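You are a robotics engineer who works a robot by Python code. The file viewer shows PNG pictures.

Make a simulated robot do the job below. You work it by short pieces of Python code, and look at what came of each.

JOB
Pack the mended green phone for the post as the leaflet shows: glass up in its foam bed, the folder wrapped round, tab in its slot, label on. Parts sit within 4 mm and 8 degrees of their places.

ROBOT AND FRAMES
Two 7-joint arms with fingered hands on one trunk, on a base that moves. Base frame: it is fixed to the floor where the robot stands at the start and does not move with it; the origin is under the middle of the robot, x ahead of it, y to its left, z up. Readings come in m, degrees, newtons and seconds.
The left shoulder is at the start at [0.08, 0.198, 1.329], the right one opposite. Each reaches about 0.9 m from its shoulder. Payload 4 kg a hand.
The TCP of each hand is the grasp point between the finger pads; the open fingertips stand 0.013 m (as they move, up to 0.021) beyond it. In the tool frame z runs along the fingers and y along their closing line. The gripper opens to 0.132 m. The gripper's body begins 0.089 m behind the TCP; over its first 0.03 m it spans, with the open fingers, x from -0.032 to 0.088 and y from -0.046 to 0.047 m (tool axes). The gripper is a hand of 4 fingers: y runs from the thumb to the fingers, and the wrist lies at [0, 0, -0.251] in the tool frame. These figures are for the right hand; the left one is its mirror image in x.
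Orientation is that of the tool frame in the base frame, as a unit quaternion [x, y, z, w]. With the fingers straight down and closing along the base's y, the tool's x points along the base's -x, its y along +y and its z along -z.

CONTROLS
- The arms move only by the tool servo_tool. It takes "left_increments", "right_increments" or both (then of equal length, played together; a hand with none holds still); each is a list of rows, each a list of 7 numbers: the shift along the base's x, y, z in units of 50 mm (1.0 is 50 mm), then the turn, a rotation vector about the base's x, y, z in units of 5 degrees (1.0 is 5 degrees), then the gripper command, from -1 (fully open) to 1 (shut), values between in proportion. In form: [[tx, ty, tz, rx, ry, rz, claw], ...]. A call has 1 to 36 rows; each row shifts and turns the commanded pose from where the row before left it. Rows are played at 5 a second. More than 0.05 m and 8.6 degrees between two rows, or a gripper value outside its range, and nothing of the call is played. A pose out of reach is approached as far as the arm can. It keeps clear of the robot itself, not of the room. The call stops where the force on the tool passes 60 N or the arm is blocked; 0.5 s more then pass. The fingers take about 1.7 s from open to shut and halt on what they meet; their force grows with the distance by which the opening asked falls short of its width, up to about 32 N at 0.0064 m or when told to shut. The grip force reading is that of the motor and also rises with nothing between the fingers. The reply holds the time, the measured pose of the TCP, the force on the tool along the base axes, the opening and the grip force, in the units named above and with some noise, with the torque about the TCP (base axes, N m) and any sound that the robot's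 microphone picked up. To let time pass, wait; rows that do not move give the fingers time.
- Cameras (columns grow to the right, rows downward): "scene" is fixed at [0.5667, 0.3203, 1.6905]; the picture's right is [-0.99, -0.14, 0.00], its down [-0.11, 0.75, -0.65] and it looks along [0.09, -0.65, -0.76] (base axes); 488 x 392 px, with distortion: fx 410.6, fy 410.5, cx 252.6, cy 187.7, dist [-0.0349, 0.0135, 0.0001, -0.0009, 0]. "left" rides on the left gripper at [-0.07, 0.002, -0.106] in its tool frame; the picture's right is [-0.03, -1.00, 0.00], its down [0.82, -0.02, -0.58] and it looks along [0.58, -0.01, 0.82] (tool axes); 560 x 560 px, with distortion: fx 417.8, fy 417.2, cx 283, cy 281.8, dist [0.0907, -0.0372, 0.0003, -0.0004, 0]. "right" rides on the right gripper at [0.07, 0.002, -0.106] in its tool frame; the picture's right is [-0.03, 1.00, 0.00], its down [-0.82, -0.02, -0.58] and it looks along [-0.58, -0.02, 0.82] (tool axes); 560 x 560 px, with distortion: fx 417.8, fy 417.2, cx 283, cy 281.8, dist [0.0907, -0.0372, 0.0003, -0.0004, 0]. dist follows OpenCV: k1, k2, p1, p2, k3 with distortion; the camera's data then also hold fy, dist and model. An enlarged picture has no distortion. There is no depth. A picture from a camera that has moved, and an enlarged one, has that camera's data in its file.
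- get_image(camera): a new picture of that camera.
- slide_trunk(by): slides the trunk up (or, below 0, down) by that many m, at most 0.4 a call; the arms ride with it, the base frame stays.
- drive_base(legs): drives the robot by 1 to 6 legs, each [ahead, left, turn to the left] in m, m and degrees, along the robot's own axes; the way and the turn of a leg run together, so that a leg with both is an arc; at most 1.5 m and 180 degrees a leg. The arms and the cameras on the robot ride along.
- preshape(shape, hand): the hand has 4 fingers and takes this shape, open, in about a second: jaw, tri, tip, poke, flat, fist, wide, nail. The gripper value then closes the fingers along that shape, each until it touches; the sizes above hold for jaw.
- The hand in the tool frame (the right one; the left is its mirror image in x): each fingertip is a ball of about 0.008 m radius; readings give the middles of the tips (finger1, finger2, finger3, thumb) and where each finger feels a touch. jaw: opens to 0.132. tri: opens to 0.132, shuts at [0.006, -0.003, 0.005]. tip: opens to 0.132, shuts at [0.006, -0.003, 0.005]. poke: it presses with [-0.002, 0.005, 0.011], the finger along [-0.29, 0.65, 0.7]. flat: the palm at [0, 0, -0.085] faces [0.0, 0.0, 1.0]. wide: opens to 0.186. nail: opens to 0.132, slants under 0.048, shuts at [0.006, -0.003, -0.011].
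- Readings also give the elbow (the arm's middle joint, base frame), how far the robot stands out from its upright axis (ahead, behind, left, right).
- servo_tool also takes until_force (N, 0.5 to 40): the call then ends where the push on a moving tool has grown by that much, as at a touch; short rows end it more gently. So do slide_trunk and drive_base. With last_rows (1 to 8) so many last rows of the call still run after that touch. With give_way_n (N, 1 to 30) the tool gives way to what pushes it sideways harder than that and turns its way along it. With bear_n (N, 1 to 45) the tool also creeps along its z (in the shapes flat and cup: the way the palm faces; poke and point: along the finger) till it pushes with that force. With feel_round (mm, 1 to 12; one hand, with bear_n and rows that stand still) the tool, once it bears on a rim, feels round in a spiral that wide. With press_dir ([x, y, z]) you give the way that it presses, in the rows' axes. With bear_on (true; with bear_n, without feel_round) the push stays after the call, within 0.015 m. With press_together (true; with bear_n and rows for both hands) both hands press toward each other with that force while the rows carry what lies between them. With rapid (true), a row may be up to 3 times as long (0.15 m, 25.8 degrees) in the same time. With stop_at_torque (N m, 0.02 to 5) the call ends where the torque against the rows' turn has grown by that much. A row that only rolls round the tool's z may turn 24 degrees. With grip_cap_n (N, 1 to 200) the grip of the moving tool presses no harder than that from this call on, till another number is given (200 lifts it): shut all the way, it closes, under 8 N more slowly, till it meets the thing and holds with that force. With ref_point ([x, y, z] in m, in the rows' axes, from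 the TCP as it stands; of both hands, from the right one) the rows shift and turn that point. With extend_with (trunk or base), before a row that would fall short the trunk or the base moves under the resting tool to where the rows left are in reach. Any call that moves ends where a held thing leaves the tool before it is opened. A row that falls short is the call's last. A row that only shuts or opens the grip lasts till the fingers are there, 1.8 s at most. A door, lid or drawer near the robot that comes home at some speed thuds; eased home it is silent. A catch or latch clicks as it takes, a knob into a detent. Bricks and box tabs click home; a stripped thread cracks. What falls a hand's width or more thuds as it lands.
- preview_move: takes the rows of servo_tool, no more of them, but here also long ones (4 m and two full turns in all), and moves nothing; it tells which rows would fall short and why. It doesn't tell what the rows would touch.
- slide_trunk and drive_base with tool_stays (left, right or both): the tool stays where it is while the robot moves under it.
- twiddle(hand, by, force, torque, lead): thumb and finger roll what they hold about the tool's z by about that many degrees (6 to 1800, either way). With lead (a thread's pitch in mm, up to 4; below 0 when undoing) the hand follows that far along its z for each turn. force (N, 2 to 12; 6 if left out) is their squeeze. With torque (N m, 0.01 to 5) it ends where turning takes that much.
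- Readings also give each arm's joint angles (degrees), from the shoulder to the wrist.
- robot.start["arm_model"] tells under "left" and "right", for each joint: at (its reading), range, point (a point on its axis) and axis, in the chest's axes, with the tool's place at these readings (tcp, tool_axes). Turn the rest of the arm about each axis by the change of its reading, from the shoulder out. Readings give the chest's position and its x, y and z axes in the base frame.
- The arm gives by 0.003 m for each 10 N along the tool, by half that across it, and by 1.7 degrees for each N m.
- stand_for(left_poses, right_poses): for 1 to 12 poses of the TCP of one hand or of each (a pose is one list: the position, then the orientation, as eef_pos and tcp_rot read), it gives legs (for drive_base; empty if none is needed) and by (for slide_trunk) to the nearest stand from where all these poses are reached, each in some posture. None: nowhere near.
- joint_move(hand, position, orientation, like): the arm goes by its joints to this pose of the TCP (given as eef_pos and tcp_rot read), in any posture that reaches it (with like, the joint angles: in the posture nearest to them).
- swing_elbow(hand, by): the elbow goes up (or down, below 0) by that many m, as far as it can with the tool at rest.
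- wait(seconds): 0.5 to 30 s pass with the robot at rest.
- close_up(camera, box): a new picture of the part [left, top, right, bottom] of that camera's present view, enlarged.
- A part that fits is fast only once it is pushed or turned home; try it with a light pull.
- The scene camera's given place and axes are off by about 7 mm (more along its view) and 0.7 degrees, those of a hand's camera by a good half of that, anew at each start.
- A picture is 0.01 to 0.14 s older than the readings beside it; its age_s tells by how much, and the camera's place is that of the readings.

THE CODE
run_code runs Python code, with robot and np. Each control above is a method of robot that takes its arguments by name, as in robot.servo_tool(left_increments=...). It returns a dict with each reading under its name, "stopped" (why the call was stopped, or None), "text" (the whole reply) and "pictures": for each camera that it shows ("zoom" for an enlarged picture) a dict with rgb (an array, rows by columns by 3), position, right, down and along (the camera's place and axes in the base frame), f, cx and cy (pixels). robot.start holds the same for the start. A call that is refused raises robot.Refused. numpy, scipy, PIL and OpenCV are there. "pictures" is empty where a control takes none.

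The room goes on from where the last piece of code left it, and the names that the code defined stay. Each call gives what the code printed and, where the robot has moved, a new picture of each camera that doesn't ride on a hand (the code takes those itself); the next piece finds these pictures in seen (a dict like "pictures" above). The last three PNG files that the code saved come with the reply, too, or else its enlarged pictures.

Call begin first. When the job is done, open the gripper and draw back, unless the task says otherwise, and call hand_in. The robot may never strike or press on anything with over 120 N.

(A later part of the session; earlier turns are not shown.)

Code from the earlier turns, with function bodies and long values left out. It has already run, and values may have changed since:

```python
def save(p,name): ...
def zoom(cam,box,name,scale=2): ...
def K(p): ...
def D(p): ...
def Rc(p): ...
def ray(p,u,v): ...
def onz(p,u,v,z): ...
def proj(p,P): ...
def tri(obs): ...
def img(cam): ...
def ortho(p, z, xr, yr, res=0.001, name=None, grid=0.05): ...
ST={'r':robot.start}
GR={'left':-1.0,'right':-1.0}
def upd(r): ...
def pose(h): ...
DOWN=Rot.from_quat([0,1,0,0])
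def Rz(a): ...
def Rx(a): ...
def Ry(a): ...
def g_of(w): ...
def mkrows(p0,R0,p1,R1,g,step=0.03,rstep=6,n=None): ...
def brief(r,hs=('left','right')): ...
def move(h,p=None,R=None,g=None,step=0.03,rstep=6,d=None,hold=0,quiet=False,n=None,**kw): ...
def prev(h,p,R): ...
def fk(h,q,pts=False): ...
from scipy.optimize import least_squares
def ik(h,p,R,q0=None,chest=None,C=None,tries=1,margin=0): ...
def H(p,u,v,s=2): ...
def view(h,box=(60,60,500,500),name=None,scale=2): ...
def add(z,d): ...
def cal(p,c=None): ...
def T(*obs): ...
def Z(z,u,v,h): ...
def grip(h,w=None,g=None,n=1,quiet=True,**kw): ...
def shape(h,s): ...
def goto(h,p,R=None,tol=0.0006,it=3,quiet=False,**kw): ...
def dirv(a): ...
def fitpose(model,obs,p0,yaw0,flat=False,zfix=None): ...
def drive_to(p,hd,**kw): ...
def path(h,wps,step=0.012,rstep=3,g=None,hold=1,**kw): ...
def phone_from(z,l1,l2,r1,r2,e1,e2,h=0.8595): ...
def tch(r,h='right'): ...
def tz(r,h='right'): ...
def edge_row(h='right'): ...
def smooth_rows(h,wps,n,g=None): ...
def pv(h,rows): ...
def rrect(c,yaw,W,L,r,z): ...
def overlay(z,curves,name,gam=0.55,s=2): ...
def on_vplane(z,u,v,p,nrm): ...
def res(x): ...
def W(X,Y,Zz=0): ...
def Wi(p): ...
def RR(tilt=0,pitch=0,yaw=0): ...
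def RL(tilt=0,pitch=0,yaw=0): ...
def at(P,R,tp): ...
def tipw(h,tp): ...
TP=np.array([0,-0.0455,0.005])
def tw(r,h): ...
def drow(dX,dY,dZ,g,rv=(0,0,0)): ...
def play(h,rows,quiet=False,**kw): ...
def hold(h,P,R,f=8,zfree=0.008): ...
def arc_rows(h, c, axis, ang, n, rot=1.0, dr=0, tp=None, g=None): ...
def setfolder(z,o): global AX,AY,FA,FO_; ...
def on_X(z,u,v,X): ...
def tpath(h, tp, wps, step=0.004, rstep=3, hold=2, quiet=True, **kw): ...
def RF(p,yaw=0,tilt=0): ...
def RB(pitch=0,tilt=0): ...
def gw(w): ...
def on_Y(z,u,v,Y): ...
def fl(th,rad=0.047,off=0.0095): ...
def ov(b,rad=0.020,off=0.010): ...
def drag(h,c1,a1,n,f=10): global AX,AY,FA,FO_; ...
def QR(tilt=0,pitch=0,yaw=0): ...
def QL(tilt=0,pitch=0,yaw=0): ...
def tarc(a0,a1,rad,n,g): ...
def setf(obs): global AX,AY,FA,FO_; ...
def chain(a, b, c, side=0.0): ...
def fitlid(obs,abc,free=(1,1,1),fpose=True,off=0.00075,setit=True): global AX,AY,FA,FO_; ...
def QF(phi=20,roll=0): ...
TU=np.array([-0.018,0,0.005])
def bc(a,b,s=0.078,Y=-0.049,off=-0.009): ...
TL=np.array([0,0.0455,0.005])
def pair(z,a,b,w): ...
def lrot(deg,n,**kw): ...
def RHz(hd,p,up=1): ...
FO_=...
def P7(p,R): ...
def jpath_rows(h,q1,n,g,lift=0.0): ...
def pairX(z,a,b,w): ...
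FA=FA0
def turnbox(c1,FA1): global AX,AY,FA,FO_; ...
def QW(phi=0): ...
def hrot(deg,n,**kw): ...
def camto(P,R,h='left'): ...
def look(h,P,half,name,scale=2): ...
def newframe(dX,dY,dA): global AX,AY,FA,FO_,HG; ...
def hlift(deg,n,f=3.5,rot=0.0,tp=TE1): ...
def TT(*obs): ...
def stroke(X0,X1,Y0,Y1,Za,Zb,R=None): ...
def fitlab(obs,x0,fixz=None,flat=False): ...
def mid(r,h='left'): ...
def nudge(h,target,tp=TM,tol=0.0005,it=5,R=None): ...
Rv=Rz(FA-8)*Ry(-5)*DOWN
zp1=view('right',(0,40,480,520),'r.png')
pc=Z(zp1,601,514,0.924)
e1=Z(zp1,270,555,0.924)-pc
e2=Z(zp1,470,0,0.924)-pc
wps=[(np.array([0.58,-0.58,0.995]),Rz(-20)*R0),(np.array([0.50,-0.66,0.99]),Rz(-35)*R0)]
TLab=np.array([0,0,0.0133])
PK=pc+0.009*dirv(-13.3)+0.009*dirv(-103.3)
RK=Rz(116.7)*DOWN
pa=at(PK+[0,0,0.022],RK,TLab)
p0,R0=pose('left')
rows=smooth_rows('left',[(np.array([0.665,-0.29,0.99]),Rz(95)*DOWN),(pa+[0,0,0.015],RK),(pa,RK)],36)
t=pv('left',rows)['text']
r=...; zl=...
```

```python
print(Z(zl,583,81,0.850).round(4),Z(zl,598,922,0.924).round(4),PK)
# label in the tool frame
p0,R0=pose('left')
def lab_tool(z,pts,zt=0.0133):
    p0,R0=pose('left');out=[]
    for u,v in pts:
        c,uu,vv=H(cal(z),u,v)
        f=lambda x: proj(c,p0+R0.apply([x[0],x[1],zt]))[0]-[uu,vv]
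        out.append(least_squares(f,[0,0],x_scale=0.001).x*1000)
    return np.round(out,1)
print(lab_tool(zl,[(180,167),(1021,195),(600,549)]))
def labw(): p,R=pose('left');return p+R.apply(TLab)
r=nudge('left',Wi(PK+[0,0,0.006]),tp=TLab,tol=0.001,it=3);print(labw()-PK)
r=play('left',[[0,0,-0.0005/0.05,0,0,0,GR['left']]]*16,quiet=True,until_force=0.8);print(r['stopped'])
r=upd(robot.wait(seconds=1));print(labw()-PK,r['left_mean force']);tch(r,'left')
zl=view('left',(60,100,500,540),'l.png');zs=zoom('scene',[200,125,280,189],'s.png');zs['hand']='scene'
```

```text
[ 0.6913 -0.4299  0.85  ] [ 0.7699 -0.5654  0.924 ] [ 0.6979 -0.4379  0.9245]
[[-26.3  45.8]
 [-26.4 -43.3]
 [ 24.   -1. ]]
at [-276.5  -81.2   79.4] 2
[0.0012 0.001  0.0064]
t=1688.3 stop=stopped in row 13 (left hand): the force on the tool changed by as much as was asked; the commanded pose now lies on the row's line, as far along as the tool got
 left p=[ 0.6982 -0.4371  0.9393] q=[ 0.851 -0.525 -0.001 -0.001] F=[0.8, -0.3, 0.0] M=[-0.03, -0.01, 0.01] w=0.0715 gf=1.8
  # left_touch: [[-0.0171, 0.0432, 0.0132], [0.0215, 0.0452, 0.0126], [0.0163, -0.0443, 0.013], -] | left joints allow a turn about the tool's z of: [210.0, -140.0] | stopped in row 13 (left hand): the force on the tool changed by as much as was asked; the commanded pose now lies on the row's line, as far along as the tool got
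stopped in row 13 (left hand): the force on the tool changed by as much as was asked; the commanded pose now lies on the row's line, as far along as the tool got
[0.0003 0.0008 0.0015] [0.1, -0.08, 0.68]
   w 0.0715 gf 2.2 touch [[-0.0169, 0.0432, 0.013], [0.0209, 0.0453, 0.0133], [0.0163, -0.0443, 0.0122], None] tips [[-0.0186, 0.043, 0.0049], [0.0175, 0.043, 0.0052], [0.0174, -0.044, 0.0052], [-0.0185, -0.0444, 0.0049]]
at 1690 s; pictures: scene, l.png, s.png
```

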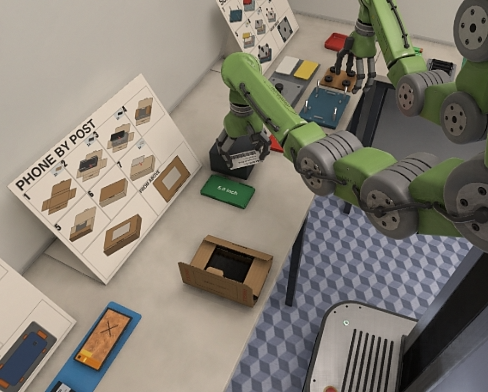

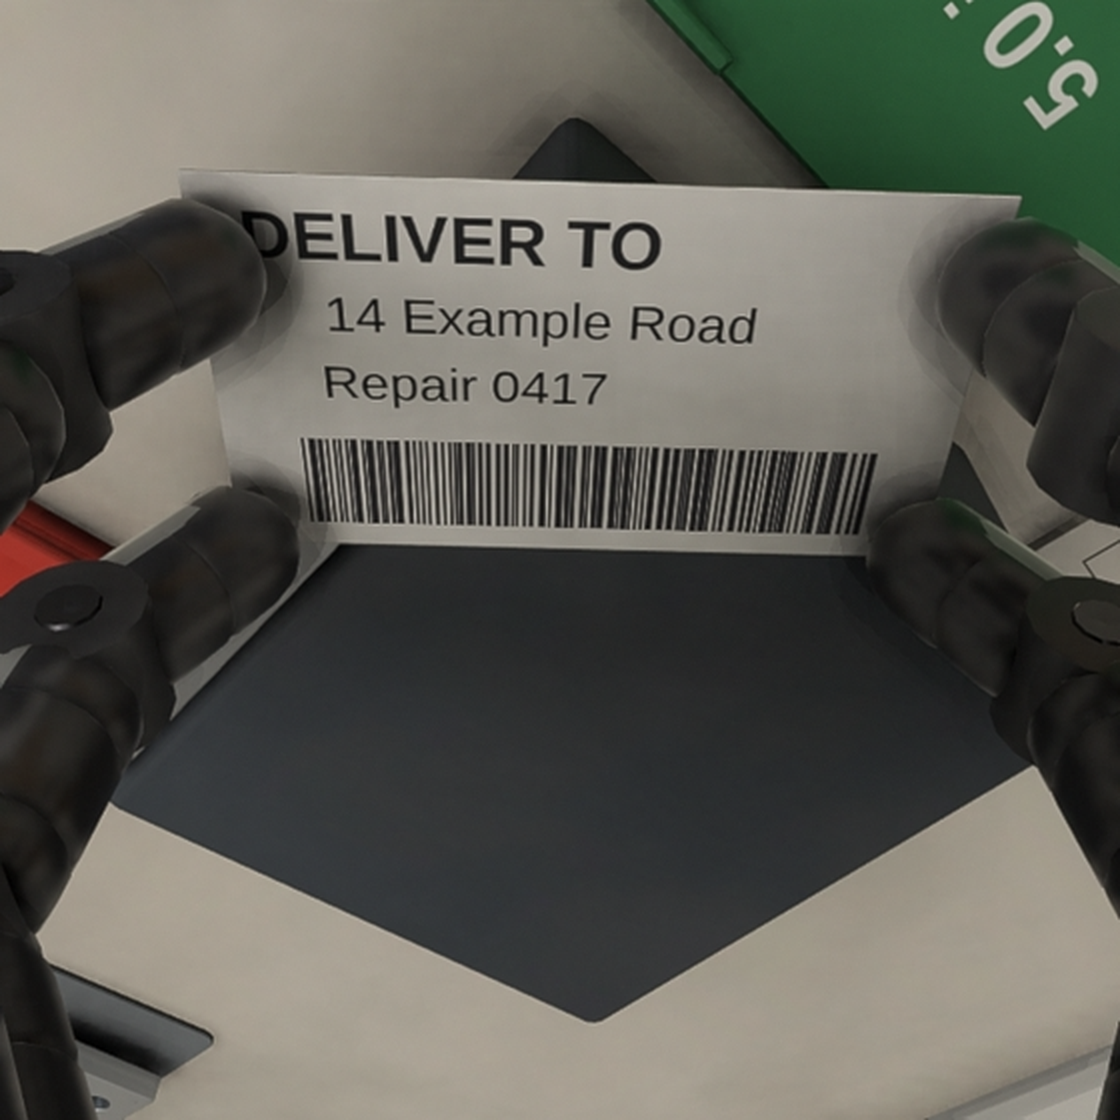

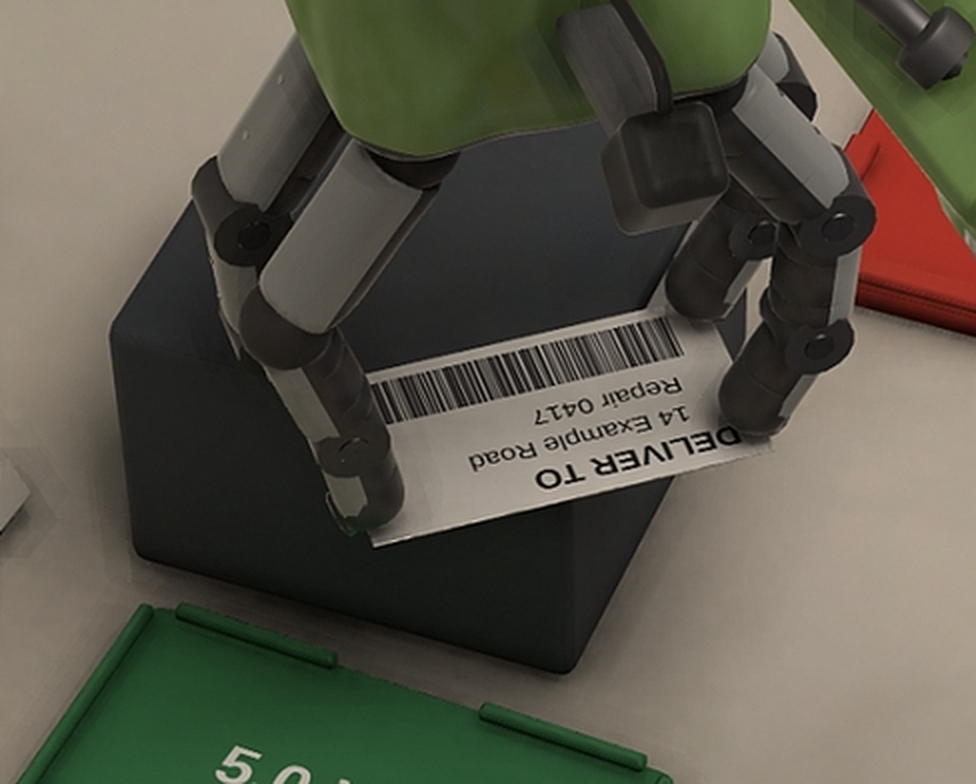

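```python
p0,R0=pose('left');cl=p0+R0.apply([-0.0013,0.0012,0.0133])
U=dirv(-13.3);V=dirv(-103.3)
for nm,(u,v) in dict(near1=(340,546),near2=(140,752),side1=(1030,765),side2=(960,672),far=(595,1023)).items():
    q=Z(zl,u,v,0.9245);print(nm,round((q-cl)@U*1000,1),round((q-cl)@V*1000,1))
for sx in (-1,1):
  for sy in (-1,1):
    q=p0+R0.apply([sx*0.023,sy*0.045,0.014]);print('nail',round((q-cl)@U*1000,1),round((q-cl)@V*1000,1))
```

```text
near1 -6.8 40.5
near2 -6.0 95.5
side1 100.1 4.6
side2 74.7 -0.5
far 102.0 107.7
nail 21.5 -46.3
nail -47.5 11.5
nail 51.0 -11.0
nail -18.0 46.8
at 1690 s; pictures: none, as the robot has not moved
```

```python
PKpose=pose('left')
r=play('left',[[0]*6+[g_of(w)] for w in (0.070,0.074,0.078,0.082,0.086,0.090,0.095,0.10,0.104,0.104)],quiet=True);tch(r,'left');print(labw()-PK,[l for l in r['text'].split('\n') if 'heard' in l])
zl=view('left',(60,100,500,540),'l.png');zs=zoom('scene',[200,125,280,189],'s.png');zs['hand']='scene'
```

```text
w 0.1026 gf 0.0 touch None tips [[-0.0172, 0.0594, 0.0064], [0.0184, 0.0592, 0.0048], [0.0184, -0.0598, 0.0045], [-0.0182, -0.0609, 0.0061]]
[0.0003 0.0009 0.0013] []
at 1694 s; pictures: scene, l.png, s.png
```

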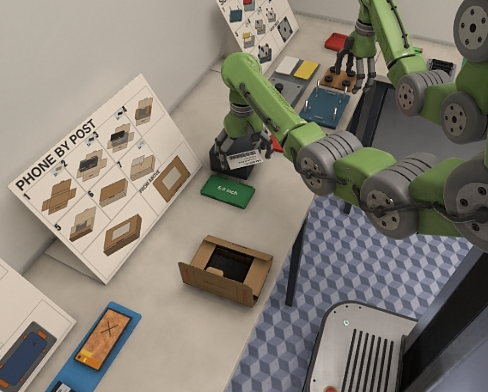

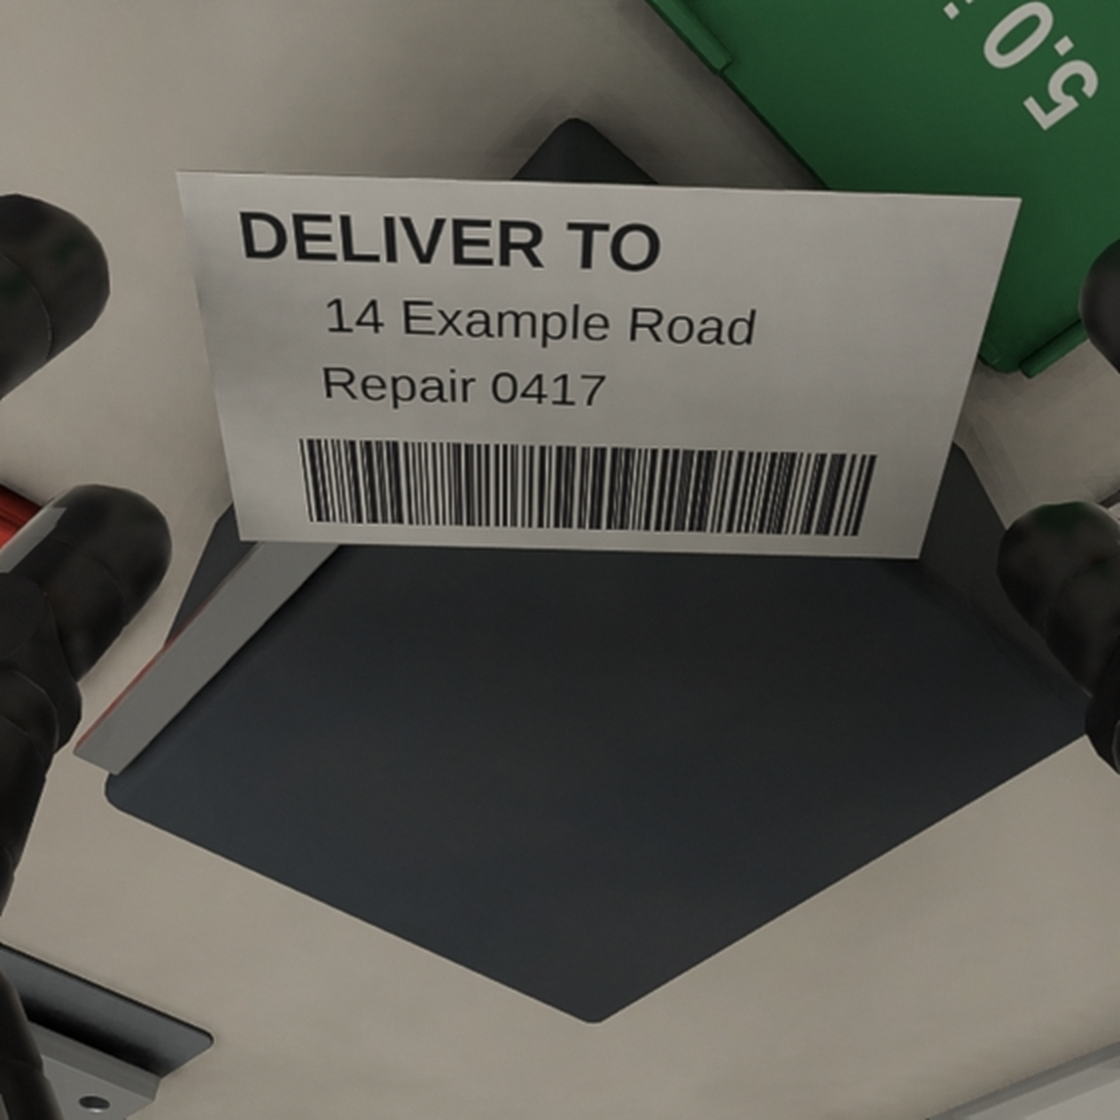

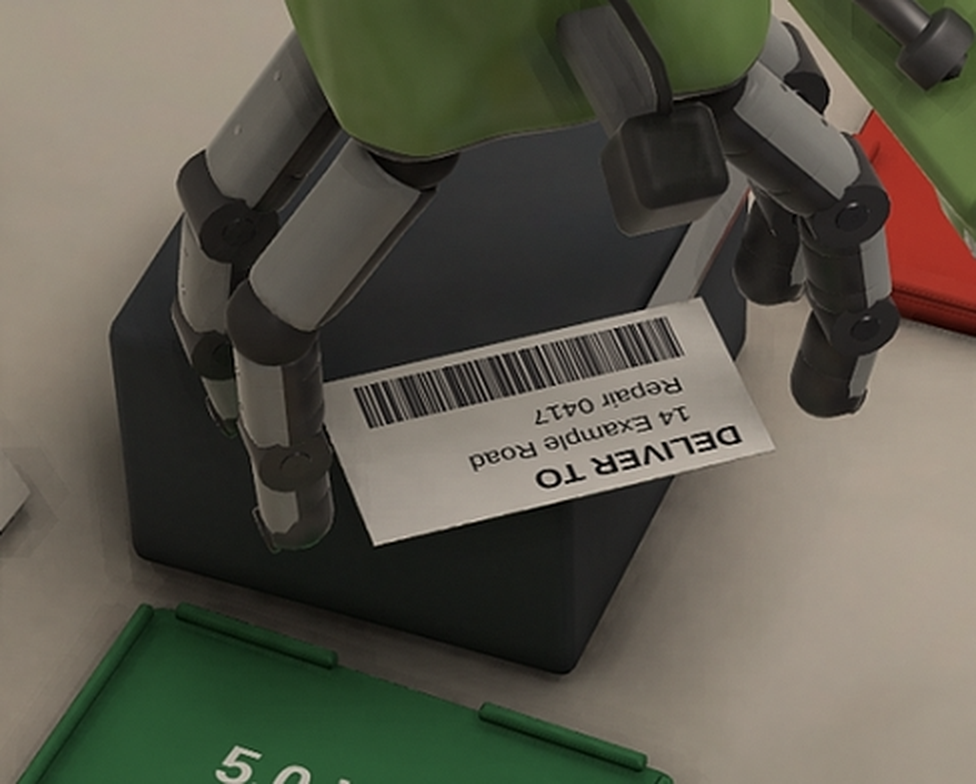

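```python
PKpose=pose('left');zpk=zl
r=move('left',d=[0,0,0.05],step=0.006,quiet=True,grip_cap_n=200)
rows=smooth_rows('left',[(np.array([0.665,-0.29,1.02]),Rz(95)*DOWN),(W(-0.04,0.0,0.17),QW(-12))],30)
t=pv('left',rows)['text']
if 'every row' in t:
    r=play('left',rows,quiet=True);print(r['left_joint angles'])
    zl=view('left',(80,0,480,400),'l.png');zs=zoom('scene',[170,130,310,315],'s.png');zs['hand']='scene'
```

```text
PREVIEW every row is in reach
left fingertips at the last pose, as now bent (base frame): [[0.62, -0.158, 1.019], [0.611, -0.192, 1.013], [0.728, -0.219, 1.013], [0.736, -0.184, 1.019]]
[-24.0, -17.1, 89.5, 40.1, 98.8, 158.6, -51.0]
at 1703 s; pictures: scene, l.png, s.png
```

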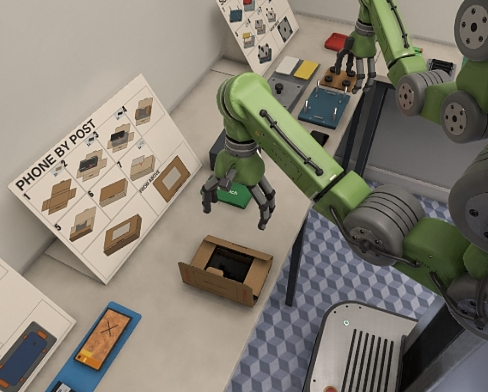

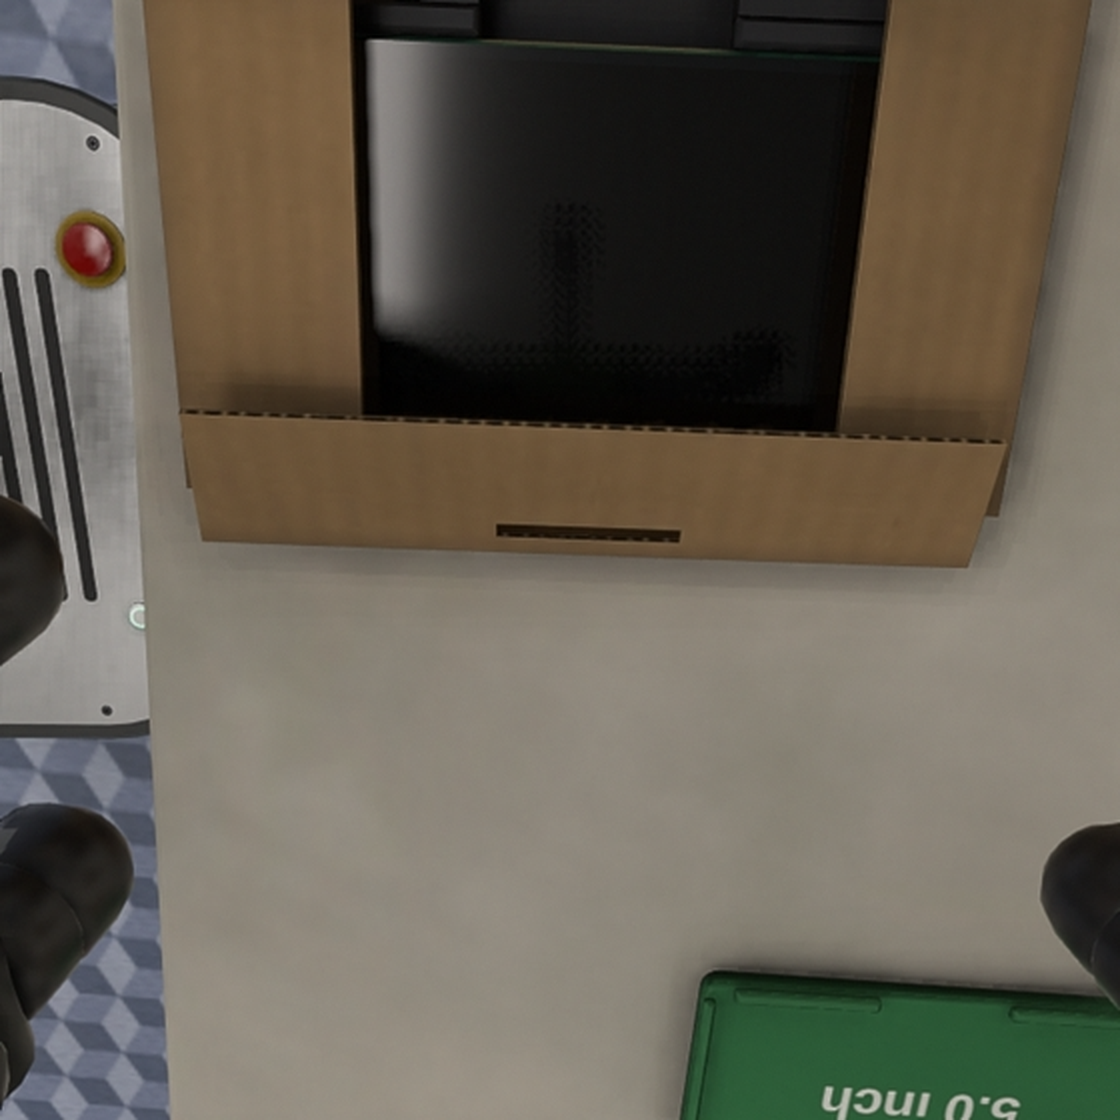

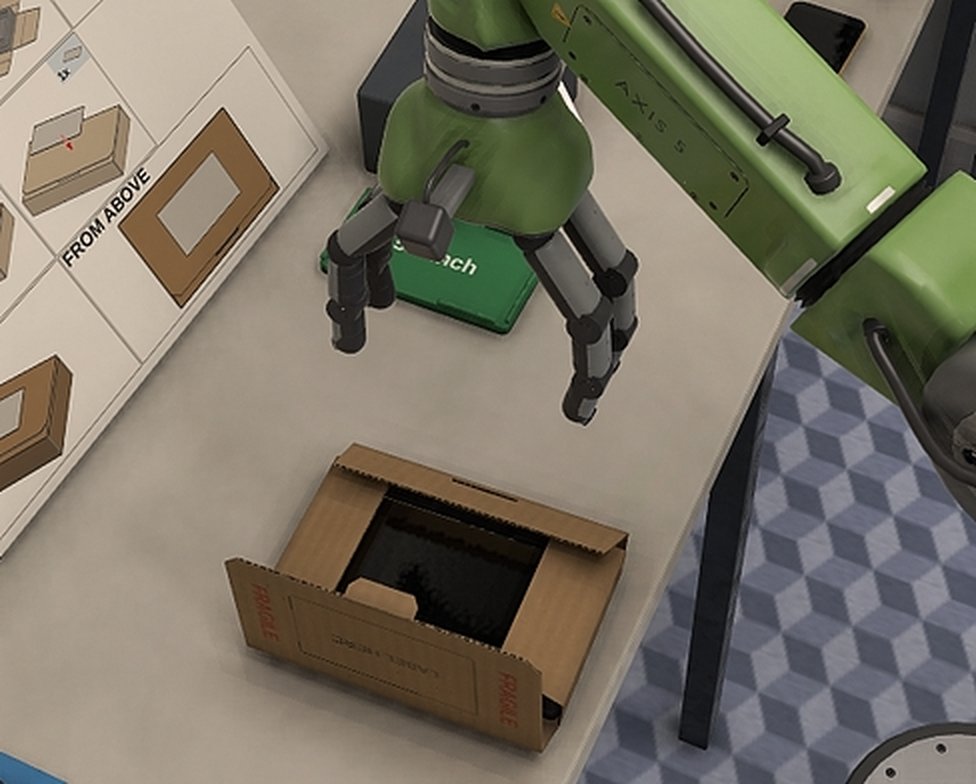

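```python
print('TP',TP,'TL',TL,'TU',TU)
r=grip('left',0.075,n=2)
Rl=QL(-36)
print((Rz(-FA).apply(Rl.apply(TL-TP))*1000).round(1))
p1=at(W(0.105,0,0.145),Rl,TL)
rows=smooth_rows('left',[(W(0.06,0.0,0.175),Rz(FA+45)*DOWN),(p1,Rl)],32)
t=pv('left',rows)['text']
if 'every row' in t:
    r=play('left',rows,quiet=True);print(r['left_joint angles']);tw(r,'left')
    p0,R0=pose('right')
    rows=smooth_rows('right',[(np.array([0.50,-0.55,0.995]),Rz(35)*DOWN),(np.array([0.56,-0.36,0.99]),QF(5)),(at(W(-0.10,0,0.075),QF(15),TU),QF(15))],36)
    t=pv('right',rows)['text']
    if 'every row' in t:
        r=play('right',rows,quiet=True);print(r['right_joint angles']);tw(r,'right')
        zr=view('right',(100,200,480,560),'r.png')
```

```text
TP [ 0.     -0.0455  0.005 ] TL [0.     0.0455 0.005 ] TU [-0.018  0.     0.005]
[-73.6  -0.   53.5]
PREVIEW every row is in reach
left fingertips at the last pose, as now bent (base frame): [[0.688, -0.042, 0.996], [0.723, -0.05, 0.995], [0.74, 0.021, 0.942], [0.705, 0.029, 0.942]]
[28.8, -8.9, 68.0, 44.6, 140.1, 164.7, -2.1]
  tips [[106.5, 18.0, 143.5], [107.4, -17.5, 143.2], [181.5, -17.4, 90.6], [180.6, 18.7, 90.5]]
  touch [None, None, None, None] F [0.5, 0.0, -0.6]
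PREVIEW right hand would fall short: row 14, 15, 16, 17, 18, 19, 20, 21, 22, 23 (row 14: the arm would meet the robot's body; short by 0.02 m and 1.0 degrees; another posture of the arm reaches the last pose; with extend_with the robot looks for a place from which the rows are in reach)
right fingertips at the last pose, as now bent (base frame): [[0.603, -0.269, 0.915], [0.61, -0.235, 0.926], [0.708, -0.258, 0.926], [0.7, -0.292, 0.917]]
at 1712 s; pictures: scene
```

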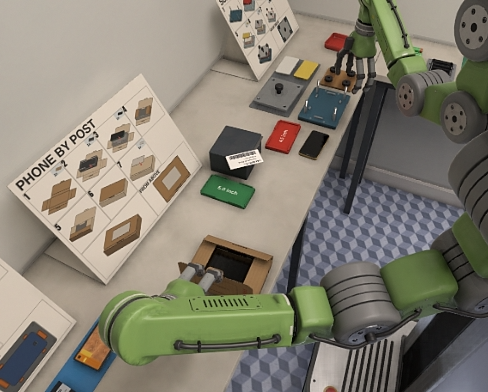

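```python
r=drive_to((0.225,-0.108),-5.6,tool_stays='left')
p0,R0=pose('right');print(p0,R0.as_euler('zyx',degrees=True))
rows=smooth_rows('right',[(np.array([0.58,-0.58,0.995]),Rz(-20)*Rv),(np.array([0.65,-0.47,0.995]),Rv),(np.array([0.655,-0.35,0.98]),QF(10)),(at(W(-0.10,0,0.075),QF(15),TU),QF(15))],36)
t=pv('right',rows)['text']
if 'every row' in t:
    r=play('right',rows,quiet=True);print(r['right_joint angles']);tw(r,'right')
    zr=view('right',(100,200,480,560),'r.png')
```

```text
t=1714.0 stop=None
 left p=[ 0.7152 -0.0092  0.9731] q=[ 0.945 -0.112 -0.038  0.304] F=[-0.2, -0.6, 0.3] M=[0.03, 0.0, 0.0] w=0.0751 gf=0.1
 right p=[ 0.4986 -0.6605  0.989 ] q=[-0.287  0.957  0.014  0.038] F=[0.1, 0.4, -0.2] M=[0.03, 0.0, 0.0] w=0.0844 gf=0.0
[0.2235, -0.1107, -5.9] [0.2269, -0.1103, 1.362]
[ 0.4986 -0.6605  0.989 ] [ 146.522     3.7099 -177.2076]
PREVIEW every row is in reach
right fingertips at the last pose, as now bent (base frame): [[0.604, -0.268, 0.917], [0.612, -0.234, 0.927], [0.71, -0.257, 0.927], [0.702, -0.291, 0.918]]
[-3.7, -25.3, 62.9, 72.6, 66.2, -135.8, -113.4]
  tips [[-132.7, 48.4, 66.5], [-98.4, 48.7, 76.0], [-98.0, -51.2, 76.0], [-132.7, -51.6, 66.3]]
  touch [None, None, None, None] F [0.2, 0.2, 0.0]
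at 1722 s; pictures: scene, r.png
```

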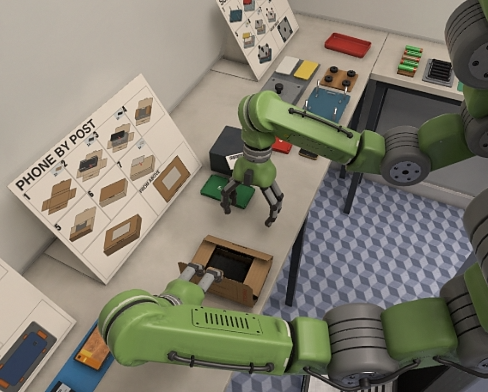

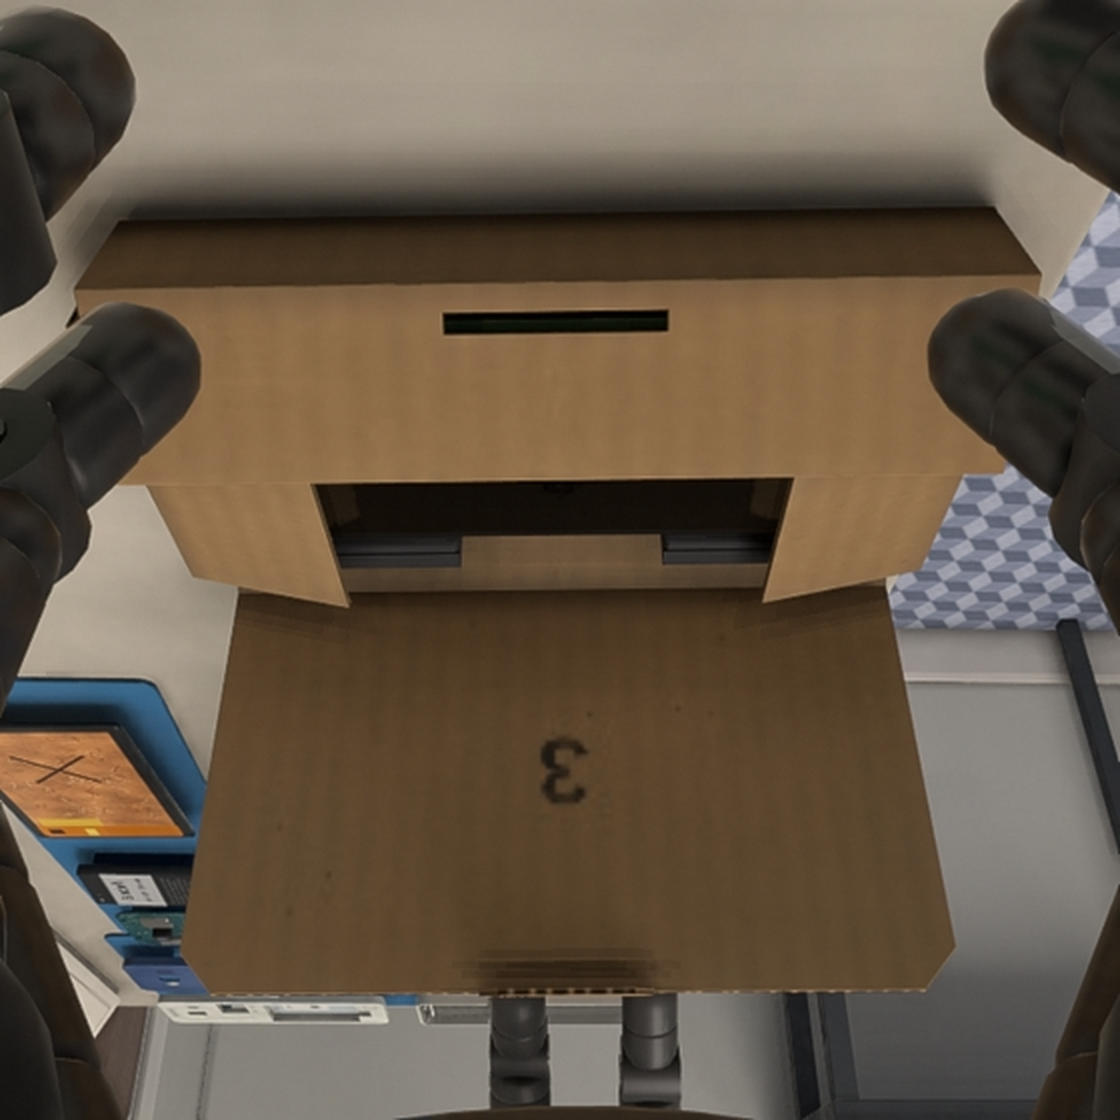

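```python
print(FO_,FA)
print((Wi(Z(zr,119,222,0.850))*1000).round(1),(Wi(Z(zr,996,208,0.850))*1000).round(1))
setf([(zr,'bfr',119,222),(zr,'bfl',996,208)]);HG=W(0.0484,0,0.029);print(FO_,FA)
print('wall top',pair(zr,(75,291),(1041,274),0.166).round(1),'lid edge',pair(zr,(210,993),(929,989),0.150).round(1),'slot',pair(zr,(442,313),(668,310),0.039).round(1))
```

```text
[ 0.6821 -0.1492  0.8515] 77.00457182779552
[-41.9 -86.   -1.5] [-39.6  81.5  -1.5]
pose [ 0.6866 -0.1425  0.8515] [76.2305  0.     -0.    ] rms px 0.94
[ 0.6866 -0.1425  0.8515] 76.23047525684647
wall top [-58.4  -0.4  23.9  -0.3] lid edge [ 71.2   0.6 108.    1.8] slot [-54.5  -0.6  27.2   0.1]
at 1722 s; pictures: none, as the robot has not moved
```

```python
r=tpath('right',TU,[((-0.078,0,0.035),QF(15)),((-0.074,0,0.0225),QF(15))],step=0.005)
r=nudge('right',(-0.0665,0,0.0215),tp=TU,tol=0.001,it=3);tw(r,'right')
Rl=QL(-36)
r=tpath('left',TL,[((0.092,0,0.125),Rl),((0.085,0,0.097),Rl)],step=0.005)
r=tpath('left',TL,[((0.05,0,0.096),Rl),((0.02,0,0.091),Rl)],step=0.003);tw(r,'right')
zr=view('right',(100,200,480,560),'r.png')
```

```text
tips [[-107.3, 52.5, 11.8], [-73.0, 52.9, 21.3], [-72.4, -47.0, 21.2], [-107.0, -47.5, 11.4]]
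  touch [None, None, None, None] F [0.56, 0.18, -0.31]
at [-65.6   0.6  21.4] 2
  tips [[-100.6, 50.7, 12.0], [-65.6, 52.3, 22.3], [-65.3, -49.3, 20.8], [-100.1, -49.3, 11.7]]
  touch [None, None, None, None] F [-0.17, -0.53, -0.12]
  tips [[85.3, 18.8, 97.8], [86.4, -16.7, 97.3], [160.3, -15.6, 44.3], [159.1, 20.5, 44.5]]
  touch [None, None, None, None] F [-0.08, -0.16, 0.02]
  tips [[20.9, 14.7, 89.5], [21.7, -20.8, 89.3], [95.3, -20.9, 35.9], [94.4, 15.2, 35.7]]
  touch [None, None, None, None] F [0.46, 0.34, -0.05]
  tips [[-100.7, 50.8, 12.0], [-65.8, 52.4, 22.3], [-65.4, -49.2, 20.8], [-100.3, -49.2, 11.7]]
  touch [None, None, None, None] F [-0.29, -0.47, 0.21]
at 1738 s; pictures: scene, r.png
```

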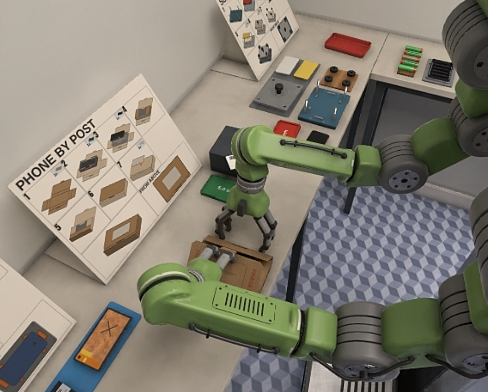

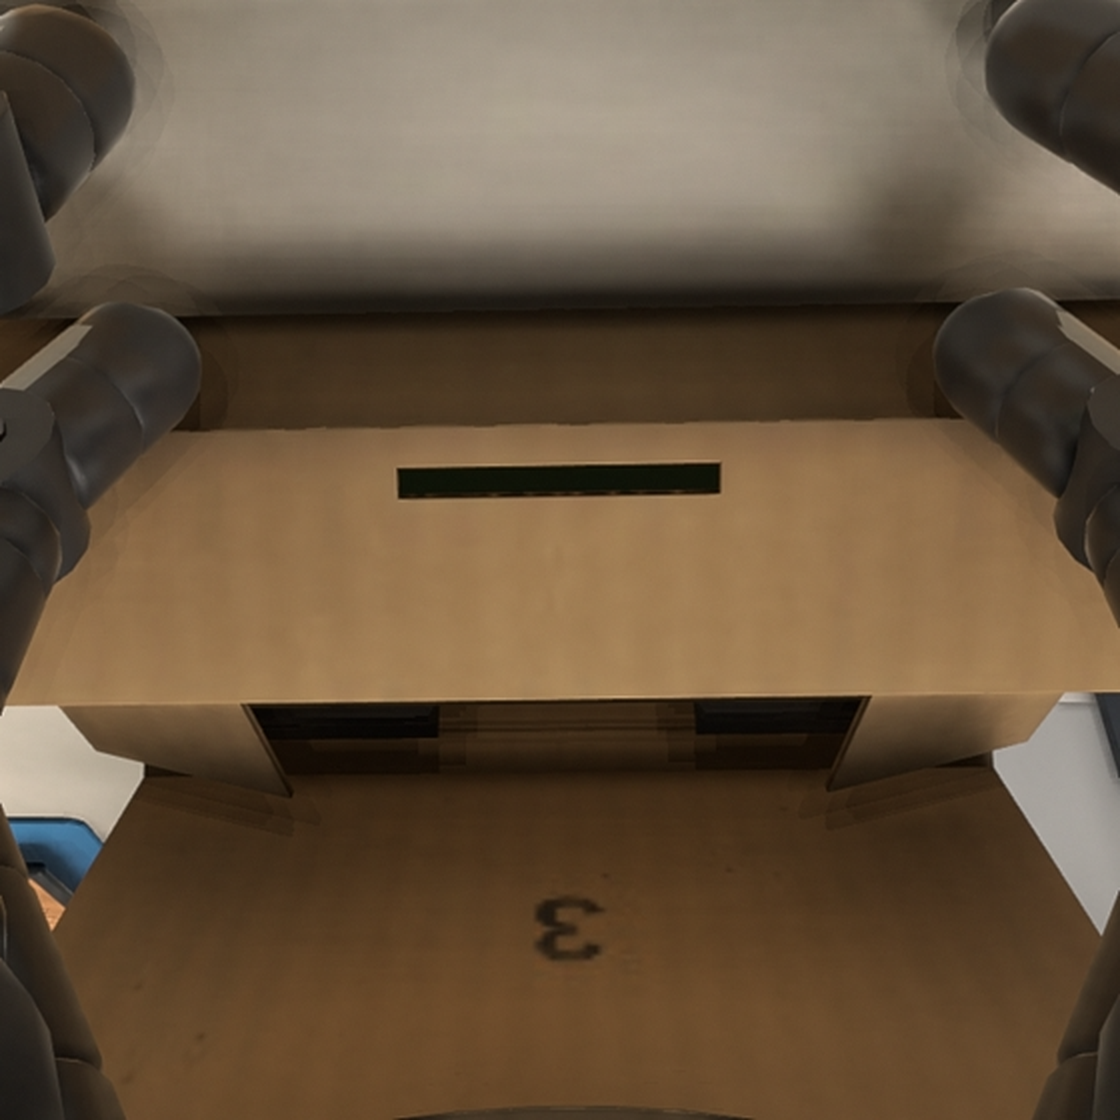

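```python
r=tpath('left',TP,[((0.075,0,0.028),Rl),((0.060,0,0.0215),Rl)],step=0.0025);tw(r,'right')
r=tpath('right',TU,[((-0.060,0,0.0215),QF(15))],step=0.001);tw(r,'left')
zr=view('right',(100,200,480,560),'r.png');zl=view('left',(60,60,500,500),'l.png')
```

```text
tips [[-13.2, 20.0, 75.3], [-12.8, -15.6, 75.1], [61.2, -15.3, 20.7], [61.1, 20.7, 20.5]]
  touch [None, None, [53.6, -16.4, 21.6], [53.8, 19.9, 22.6]] F [0.94, 1.51, 0.82]
  tips [[-100.5, 49.5, 11.6], [-65.5, 49.8, 20.9], [-65.0, -50.3, 20.6], [-99.8, -50.5, 11.4]]
  touch [None, [-59.8, 50.5, 24.4], [-58.0, -51.5, 24.3], None] F [-0.4, -1.71, -1.01]
  tips [[-95.4, 49.7, 11.3], [-60.4, 49.7, 20.6], [-60.7, -50.4, 20.4], [-95.5, -50.3, 11.3]]
  touch [None, [-54.3, 51.2, 22.1], [-53.6, -51.6, 22.1], None] F [-0.4, -2.02, -0.75]
  tips [[-13.3, 20.3, 75.5], [-12.8, -15.3, 75.3], [59.7, -15.7, 22.1], [59.8, 20.6, 21.5]]
  touch [None, None, [53.2, -14.9, 23.2], [53.0, 20.8, 23.2]] F [-0.45, 1.72, 0.27]
at 1745 s; pictures: scene, r.png, l.png
```

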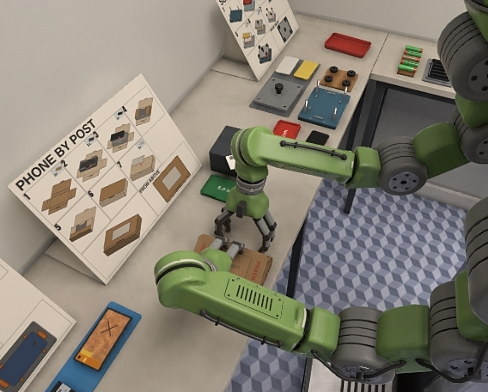

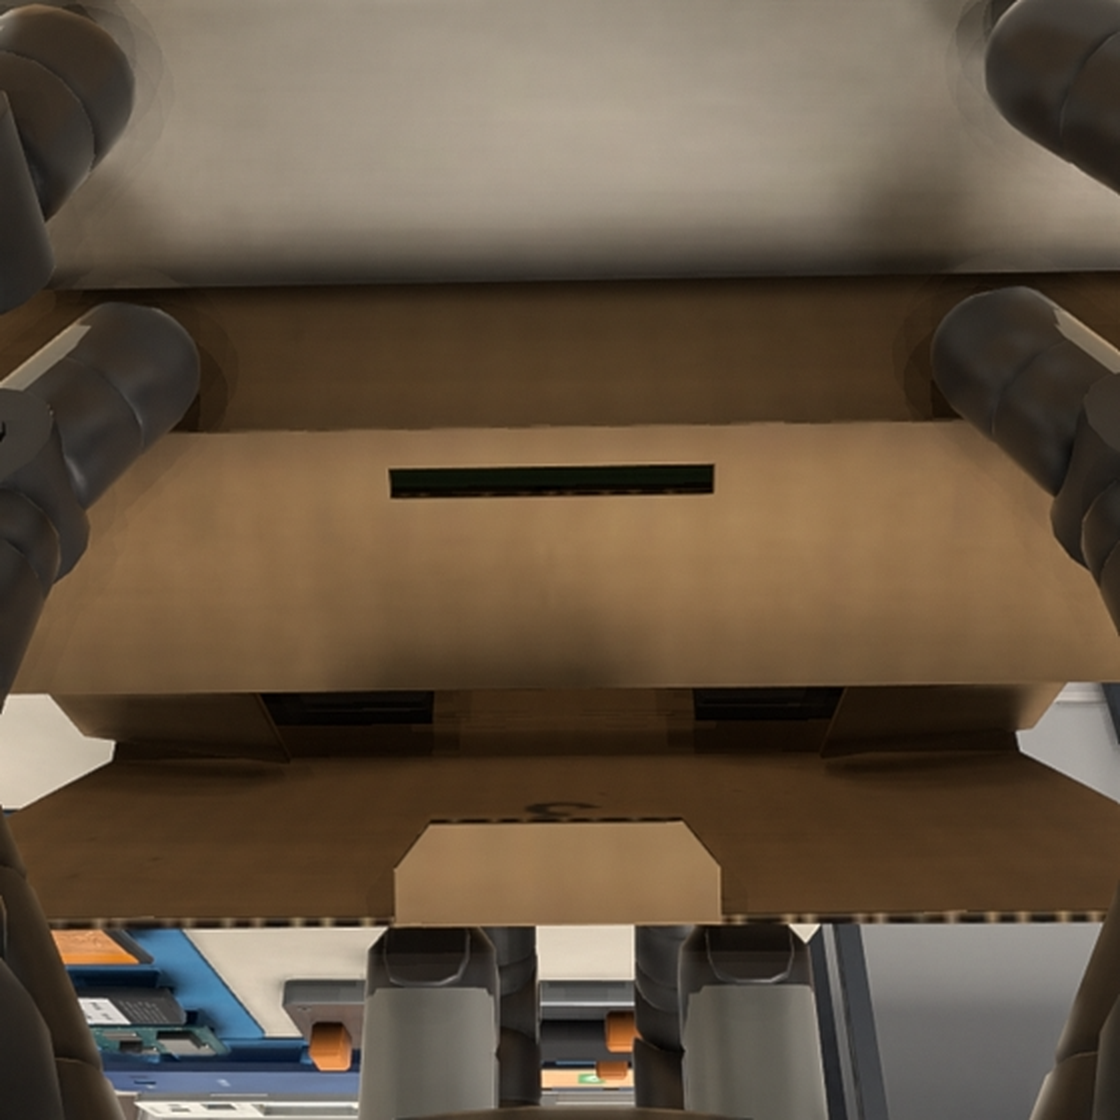

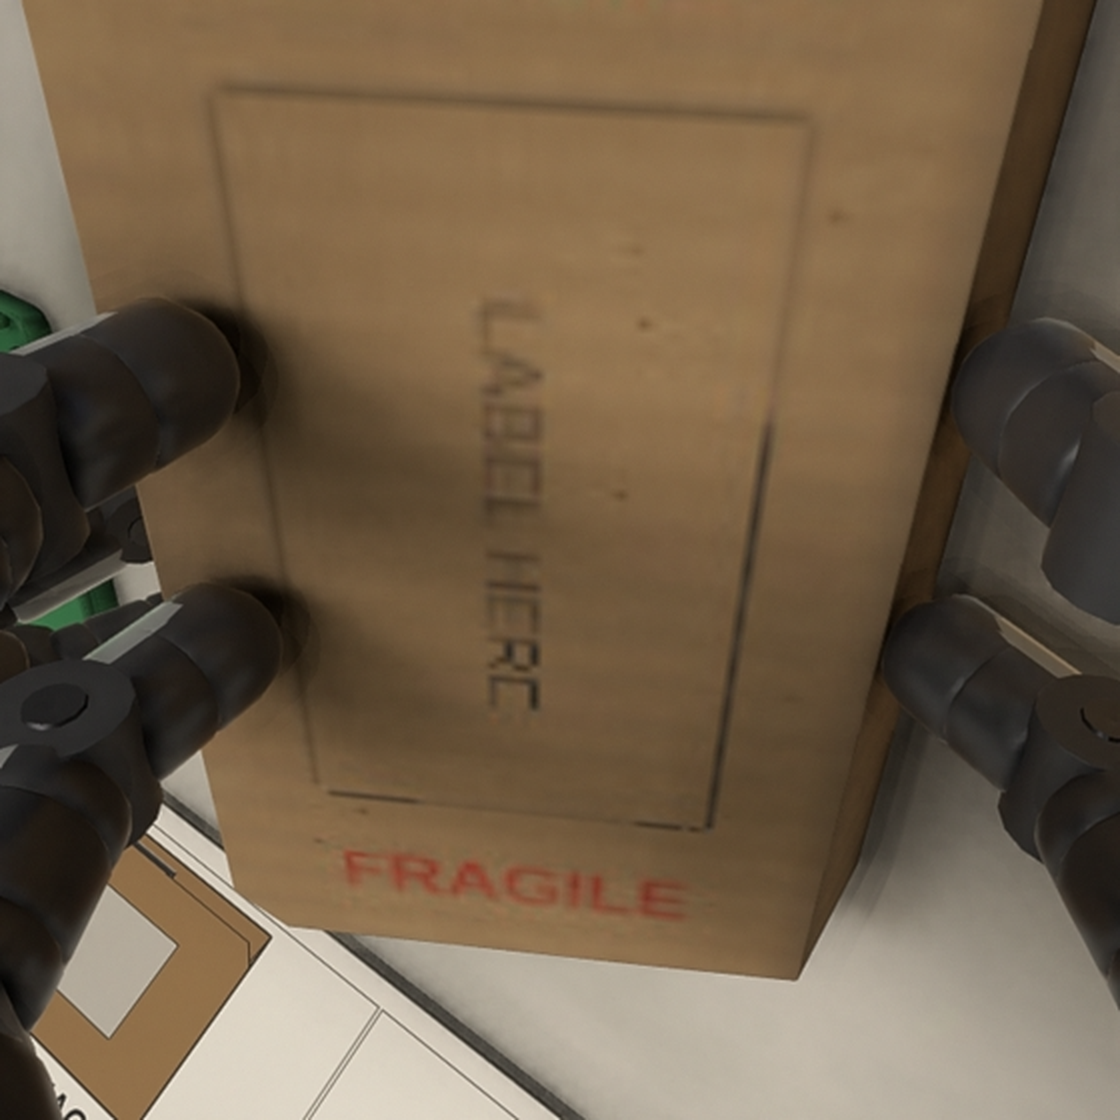

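```python
r=tpath('left',TP,[((0.0575,0,0.0215),Rl)],step=0.001)
r=lrot(13,10)
zr=view('right',(180,260,400,480),'r.png')
```

```text
tips [[-6.8, 16.5, 66.8], [-6.5, -19.1, 66.2], [50.9, -19.5, 25.2], [50.6, 15.9, 25.5]]
  touch [None, None, [44.1, -19.8, 24.9], [44.4, 17.0, 24.3]] F [0.6, 3.27, -0.06]
  tips [[-18.6, 17.2, 53.4], [-19.1, -19.6, 52.5], [51.1, -18.8, 23.1], [51.6, 17.6, 23.2]]
  touch [[-22.6, 18.9, 44.6], None, [44.4, -18.0, 23.3], [43.5, 17.9, 23.9]] F [0.73, 3.03, -0.01]
  tips [[-97.5, 49.2, 12.6], [-62.4, 50.2, 21.1], [-62.9, -50.5, 21.6], [-97.5, -50.8, 12.6]]
  touch [None, [-55.0, 50.7, 16.9], [-56.2, -53.3, 16.5], None] F [-0.29, -3.44, 0.02]
[] None
at 1750 s; pictures: scene, r.png
```

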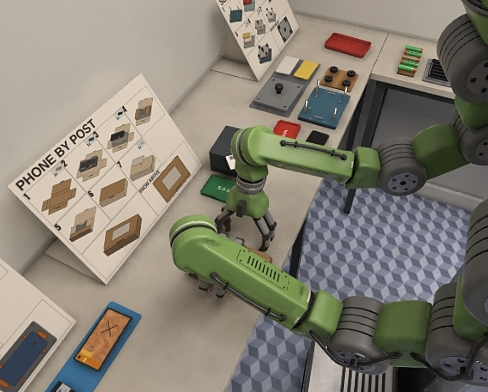

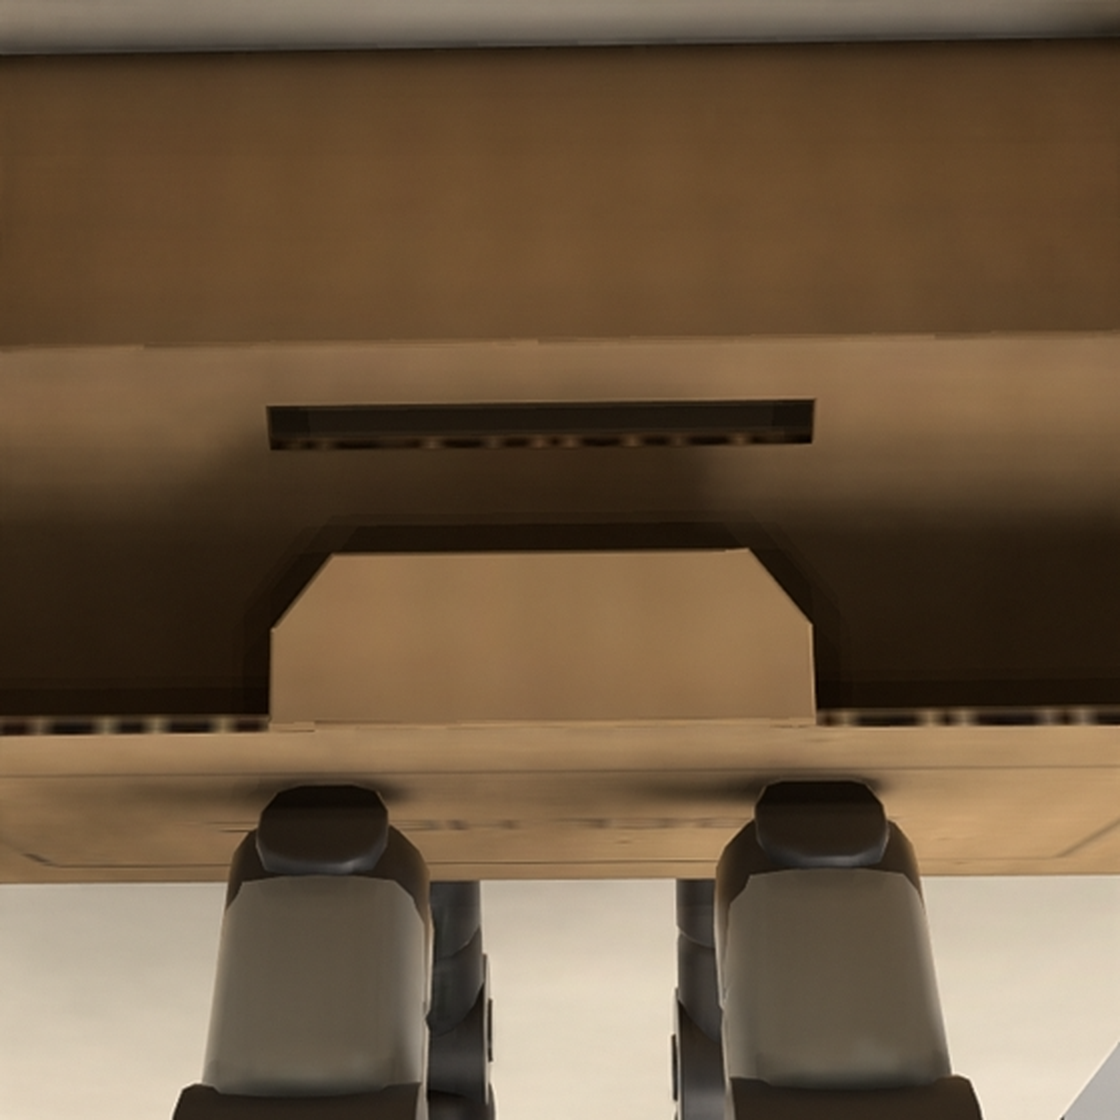

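```python
r=ST['r'];tch(r,'left');print(GR,g_of(0.075),r['left_shape']);print(r['text'][-900:])
print('slot out',pair(zr,(266,406),(817,399),0.039).round(1),'slot in',pair(zr,(270,450),(812,443),0.039).round(1))
print('tab tip',pair(zr,(333,554),(750,548),0.028).round(1),'tab mid',pair(zr,(272,630),(812,624),0.036).round(1),'root',pair(zr,(271,730),(816,724),0.036).round(1))
```

```text
w 0.0614 gf 0.5 touch [[-0.0203, 0.0355, 0.0139], None, [0.018, -0.0337, 0.0077], [-0.0185, -0.0342, 0.0077]] tips [[-0.018, 0.0359, 0.0046], [0.0188, 0.0361, 0.0056], [0.018, -0.04, 0.0053], [-0.0184, -0.0405, 0.005]]
{'left': -0.13636363636363624, 'right': -0.28787878787878785} -0.13636363636363624 jaw
, -3.4, 34.9, 81.2, 149.3, 141.8, 45.8]
left_elbow: [0.4291, 0.0506, 1.0403]
right_eef_pos: [0.6683, -0.222, 0.8742]
right_tcp_rot: [-0.61, 0.781, 0.079, 0.103]
right_force: [-1.0, -3.6, 0.0]
right_mean force: [-1.45, -3.91, 0.65]
right_moment: [-0.03, 0.0, -0.01]
right_grip_width: 0.0856
right_grip_force: 0.1
right_shape: jaw
right_fingertips: [[0.0181, 0.0501, 0.0053], [-0.018, 0.0512, 0.0061], [-0.0178, -0.0499, 0.0061], [0.0179, -0.0499, 0.0054]]
right_touch: [-, [-0.0242, 0.0511, 0.0117], [-0.0242, -0.0518, 0.0127], -]
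right_joint angles: [-10.5, -25.0, 64.2, 65.5, 57.1, -123.3, -115.7]
right_elbow: [0.3448, -0.309, 1.0756]
trunk travel left (down, up): [-0.748, 0.092]
robot x, y, heading: [0.2235, -0.1107, -5.9]
stands out: [0.54, 0.275, 0.276, 0.277]
chest position: [0.2274, -0.1076, 1.3353]
chest axes: [[0.9945, -0.1047, -0.0018], [0.1047, 0.9945, 0.0001], [0.0018, -0.0003, 1.0]]
slot out [-48.5  -2.3  26.9   0.3] slot in [-44.3  -2.5  28.    0.3]
tab tip [-48.8  -2.4  38.8   0.1] tab mid [-46.4  -2.5  43.2   0.3] root [-43.4  -2.5  48.9   0.3]
at 1750 s; pictures: none, as the robot has not moved
```

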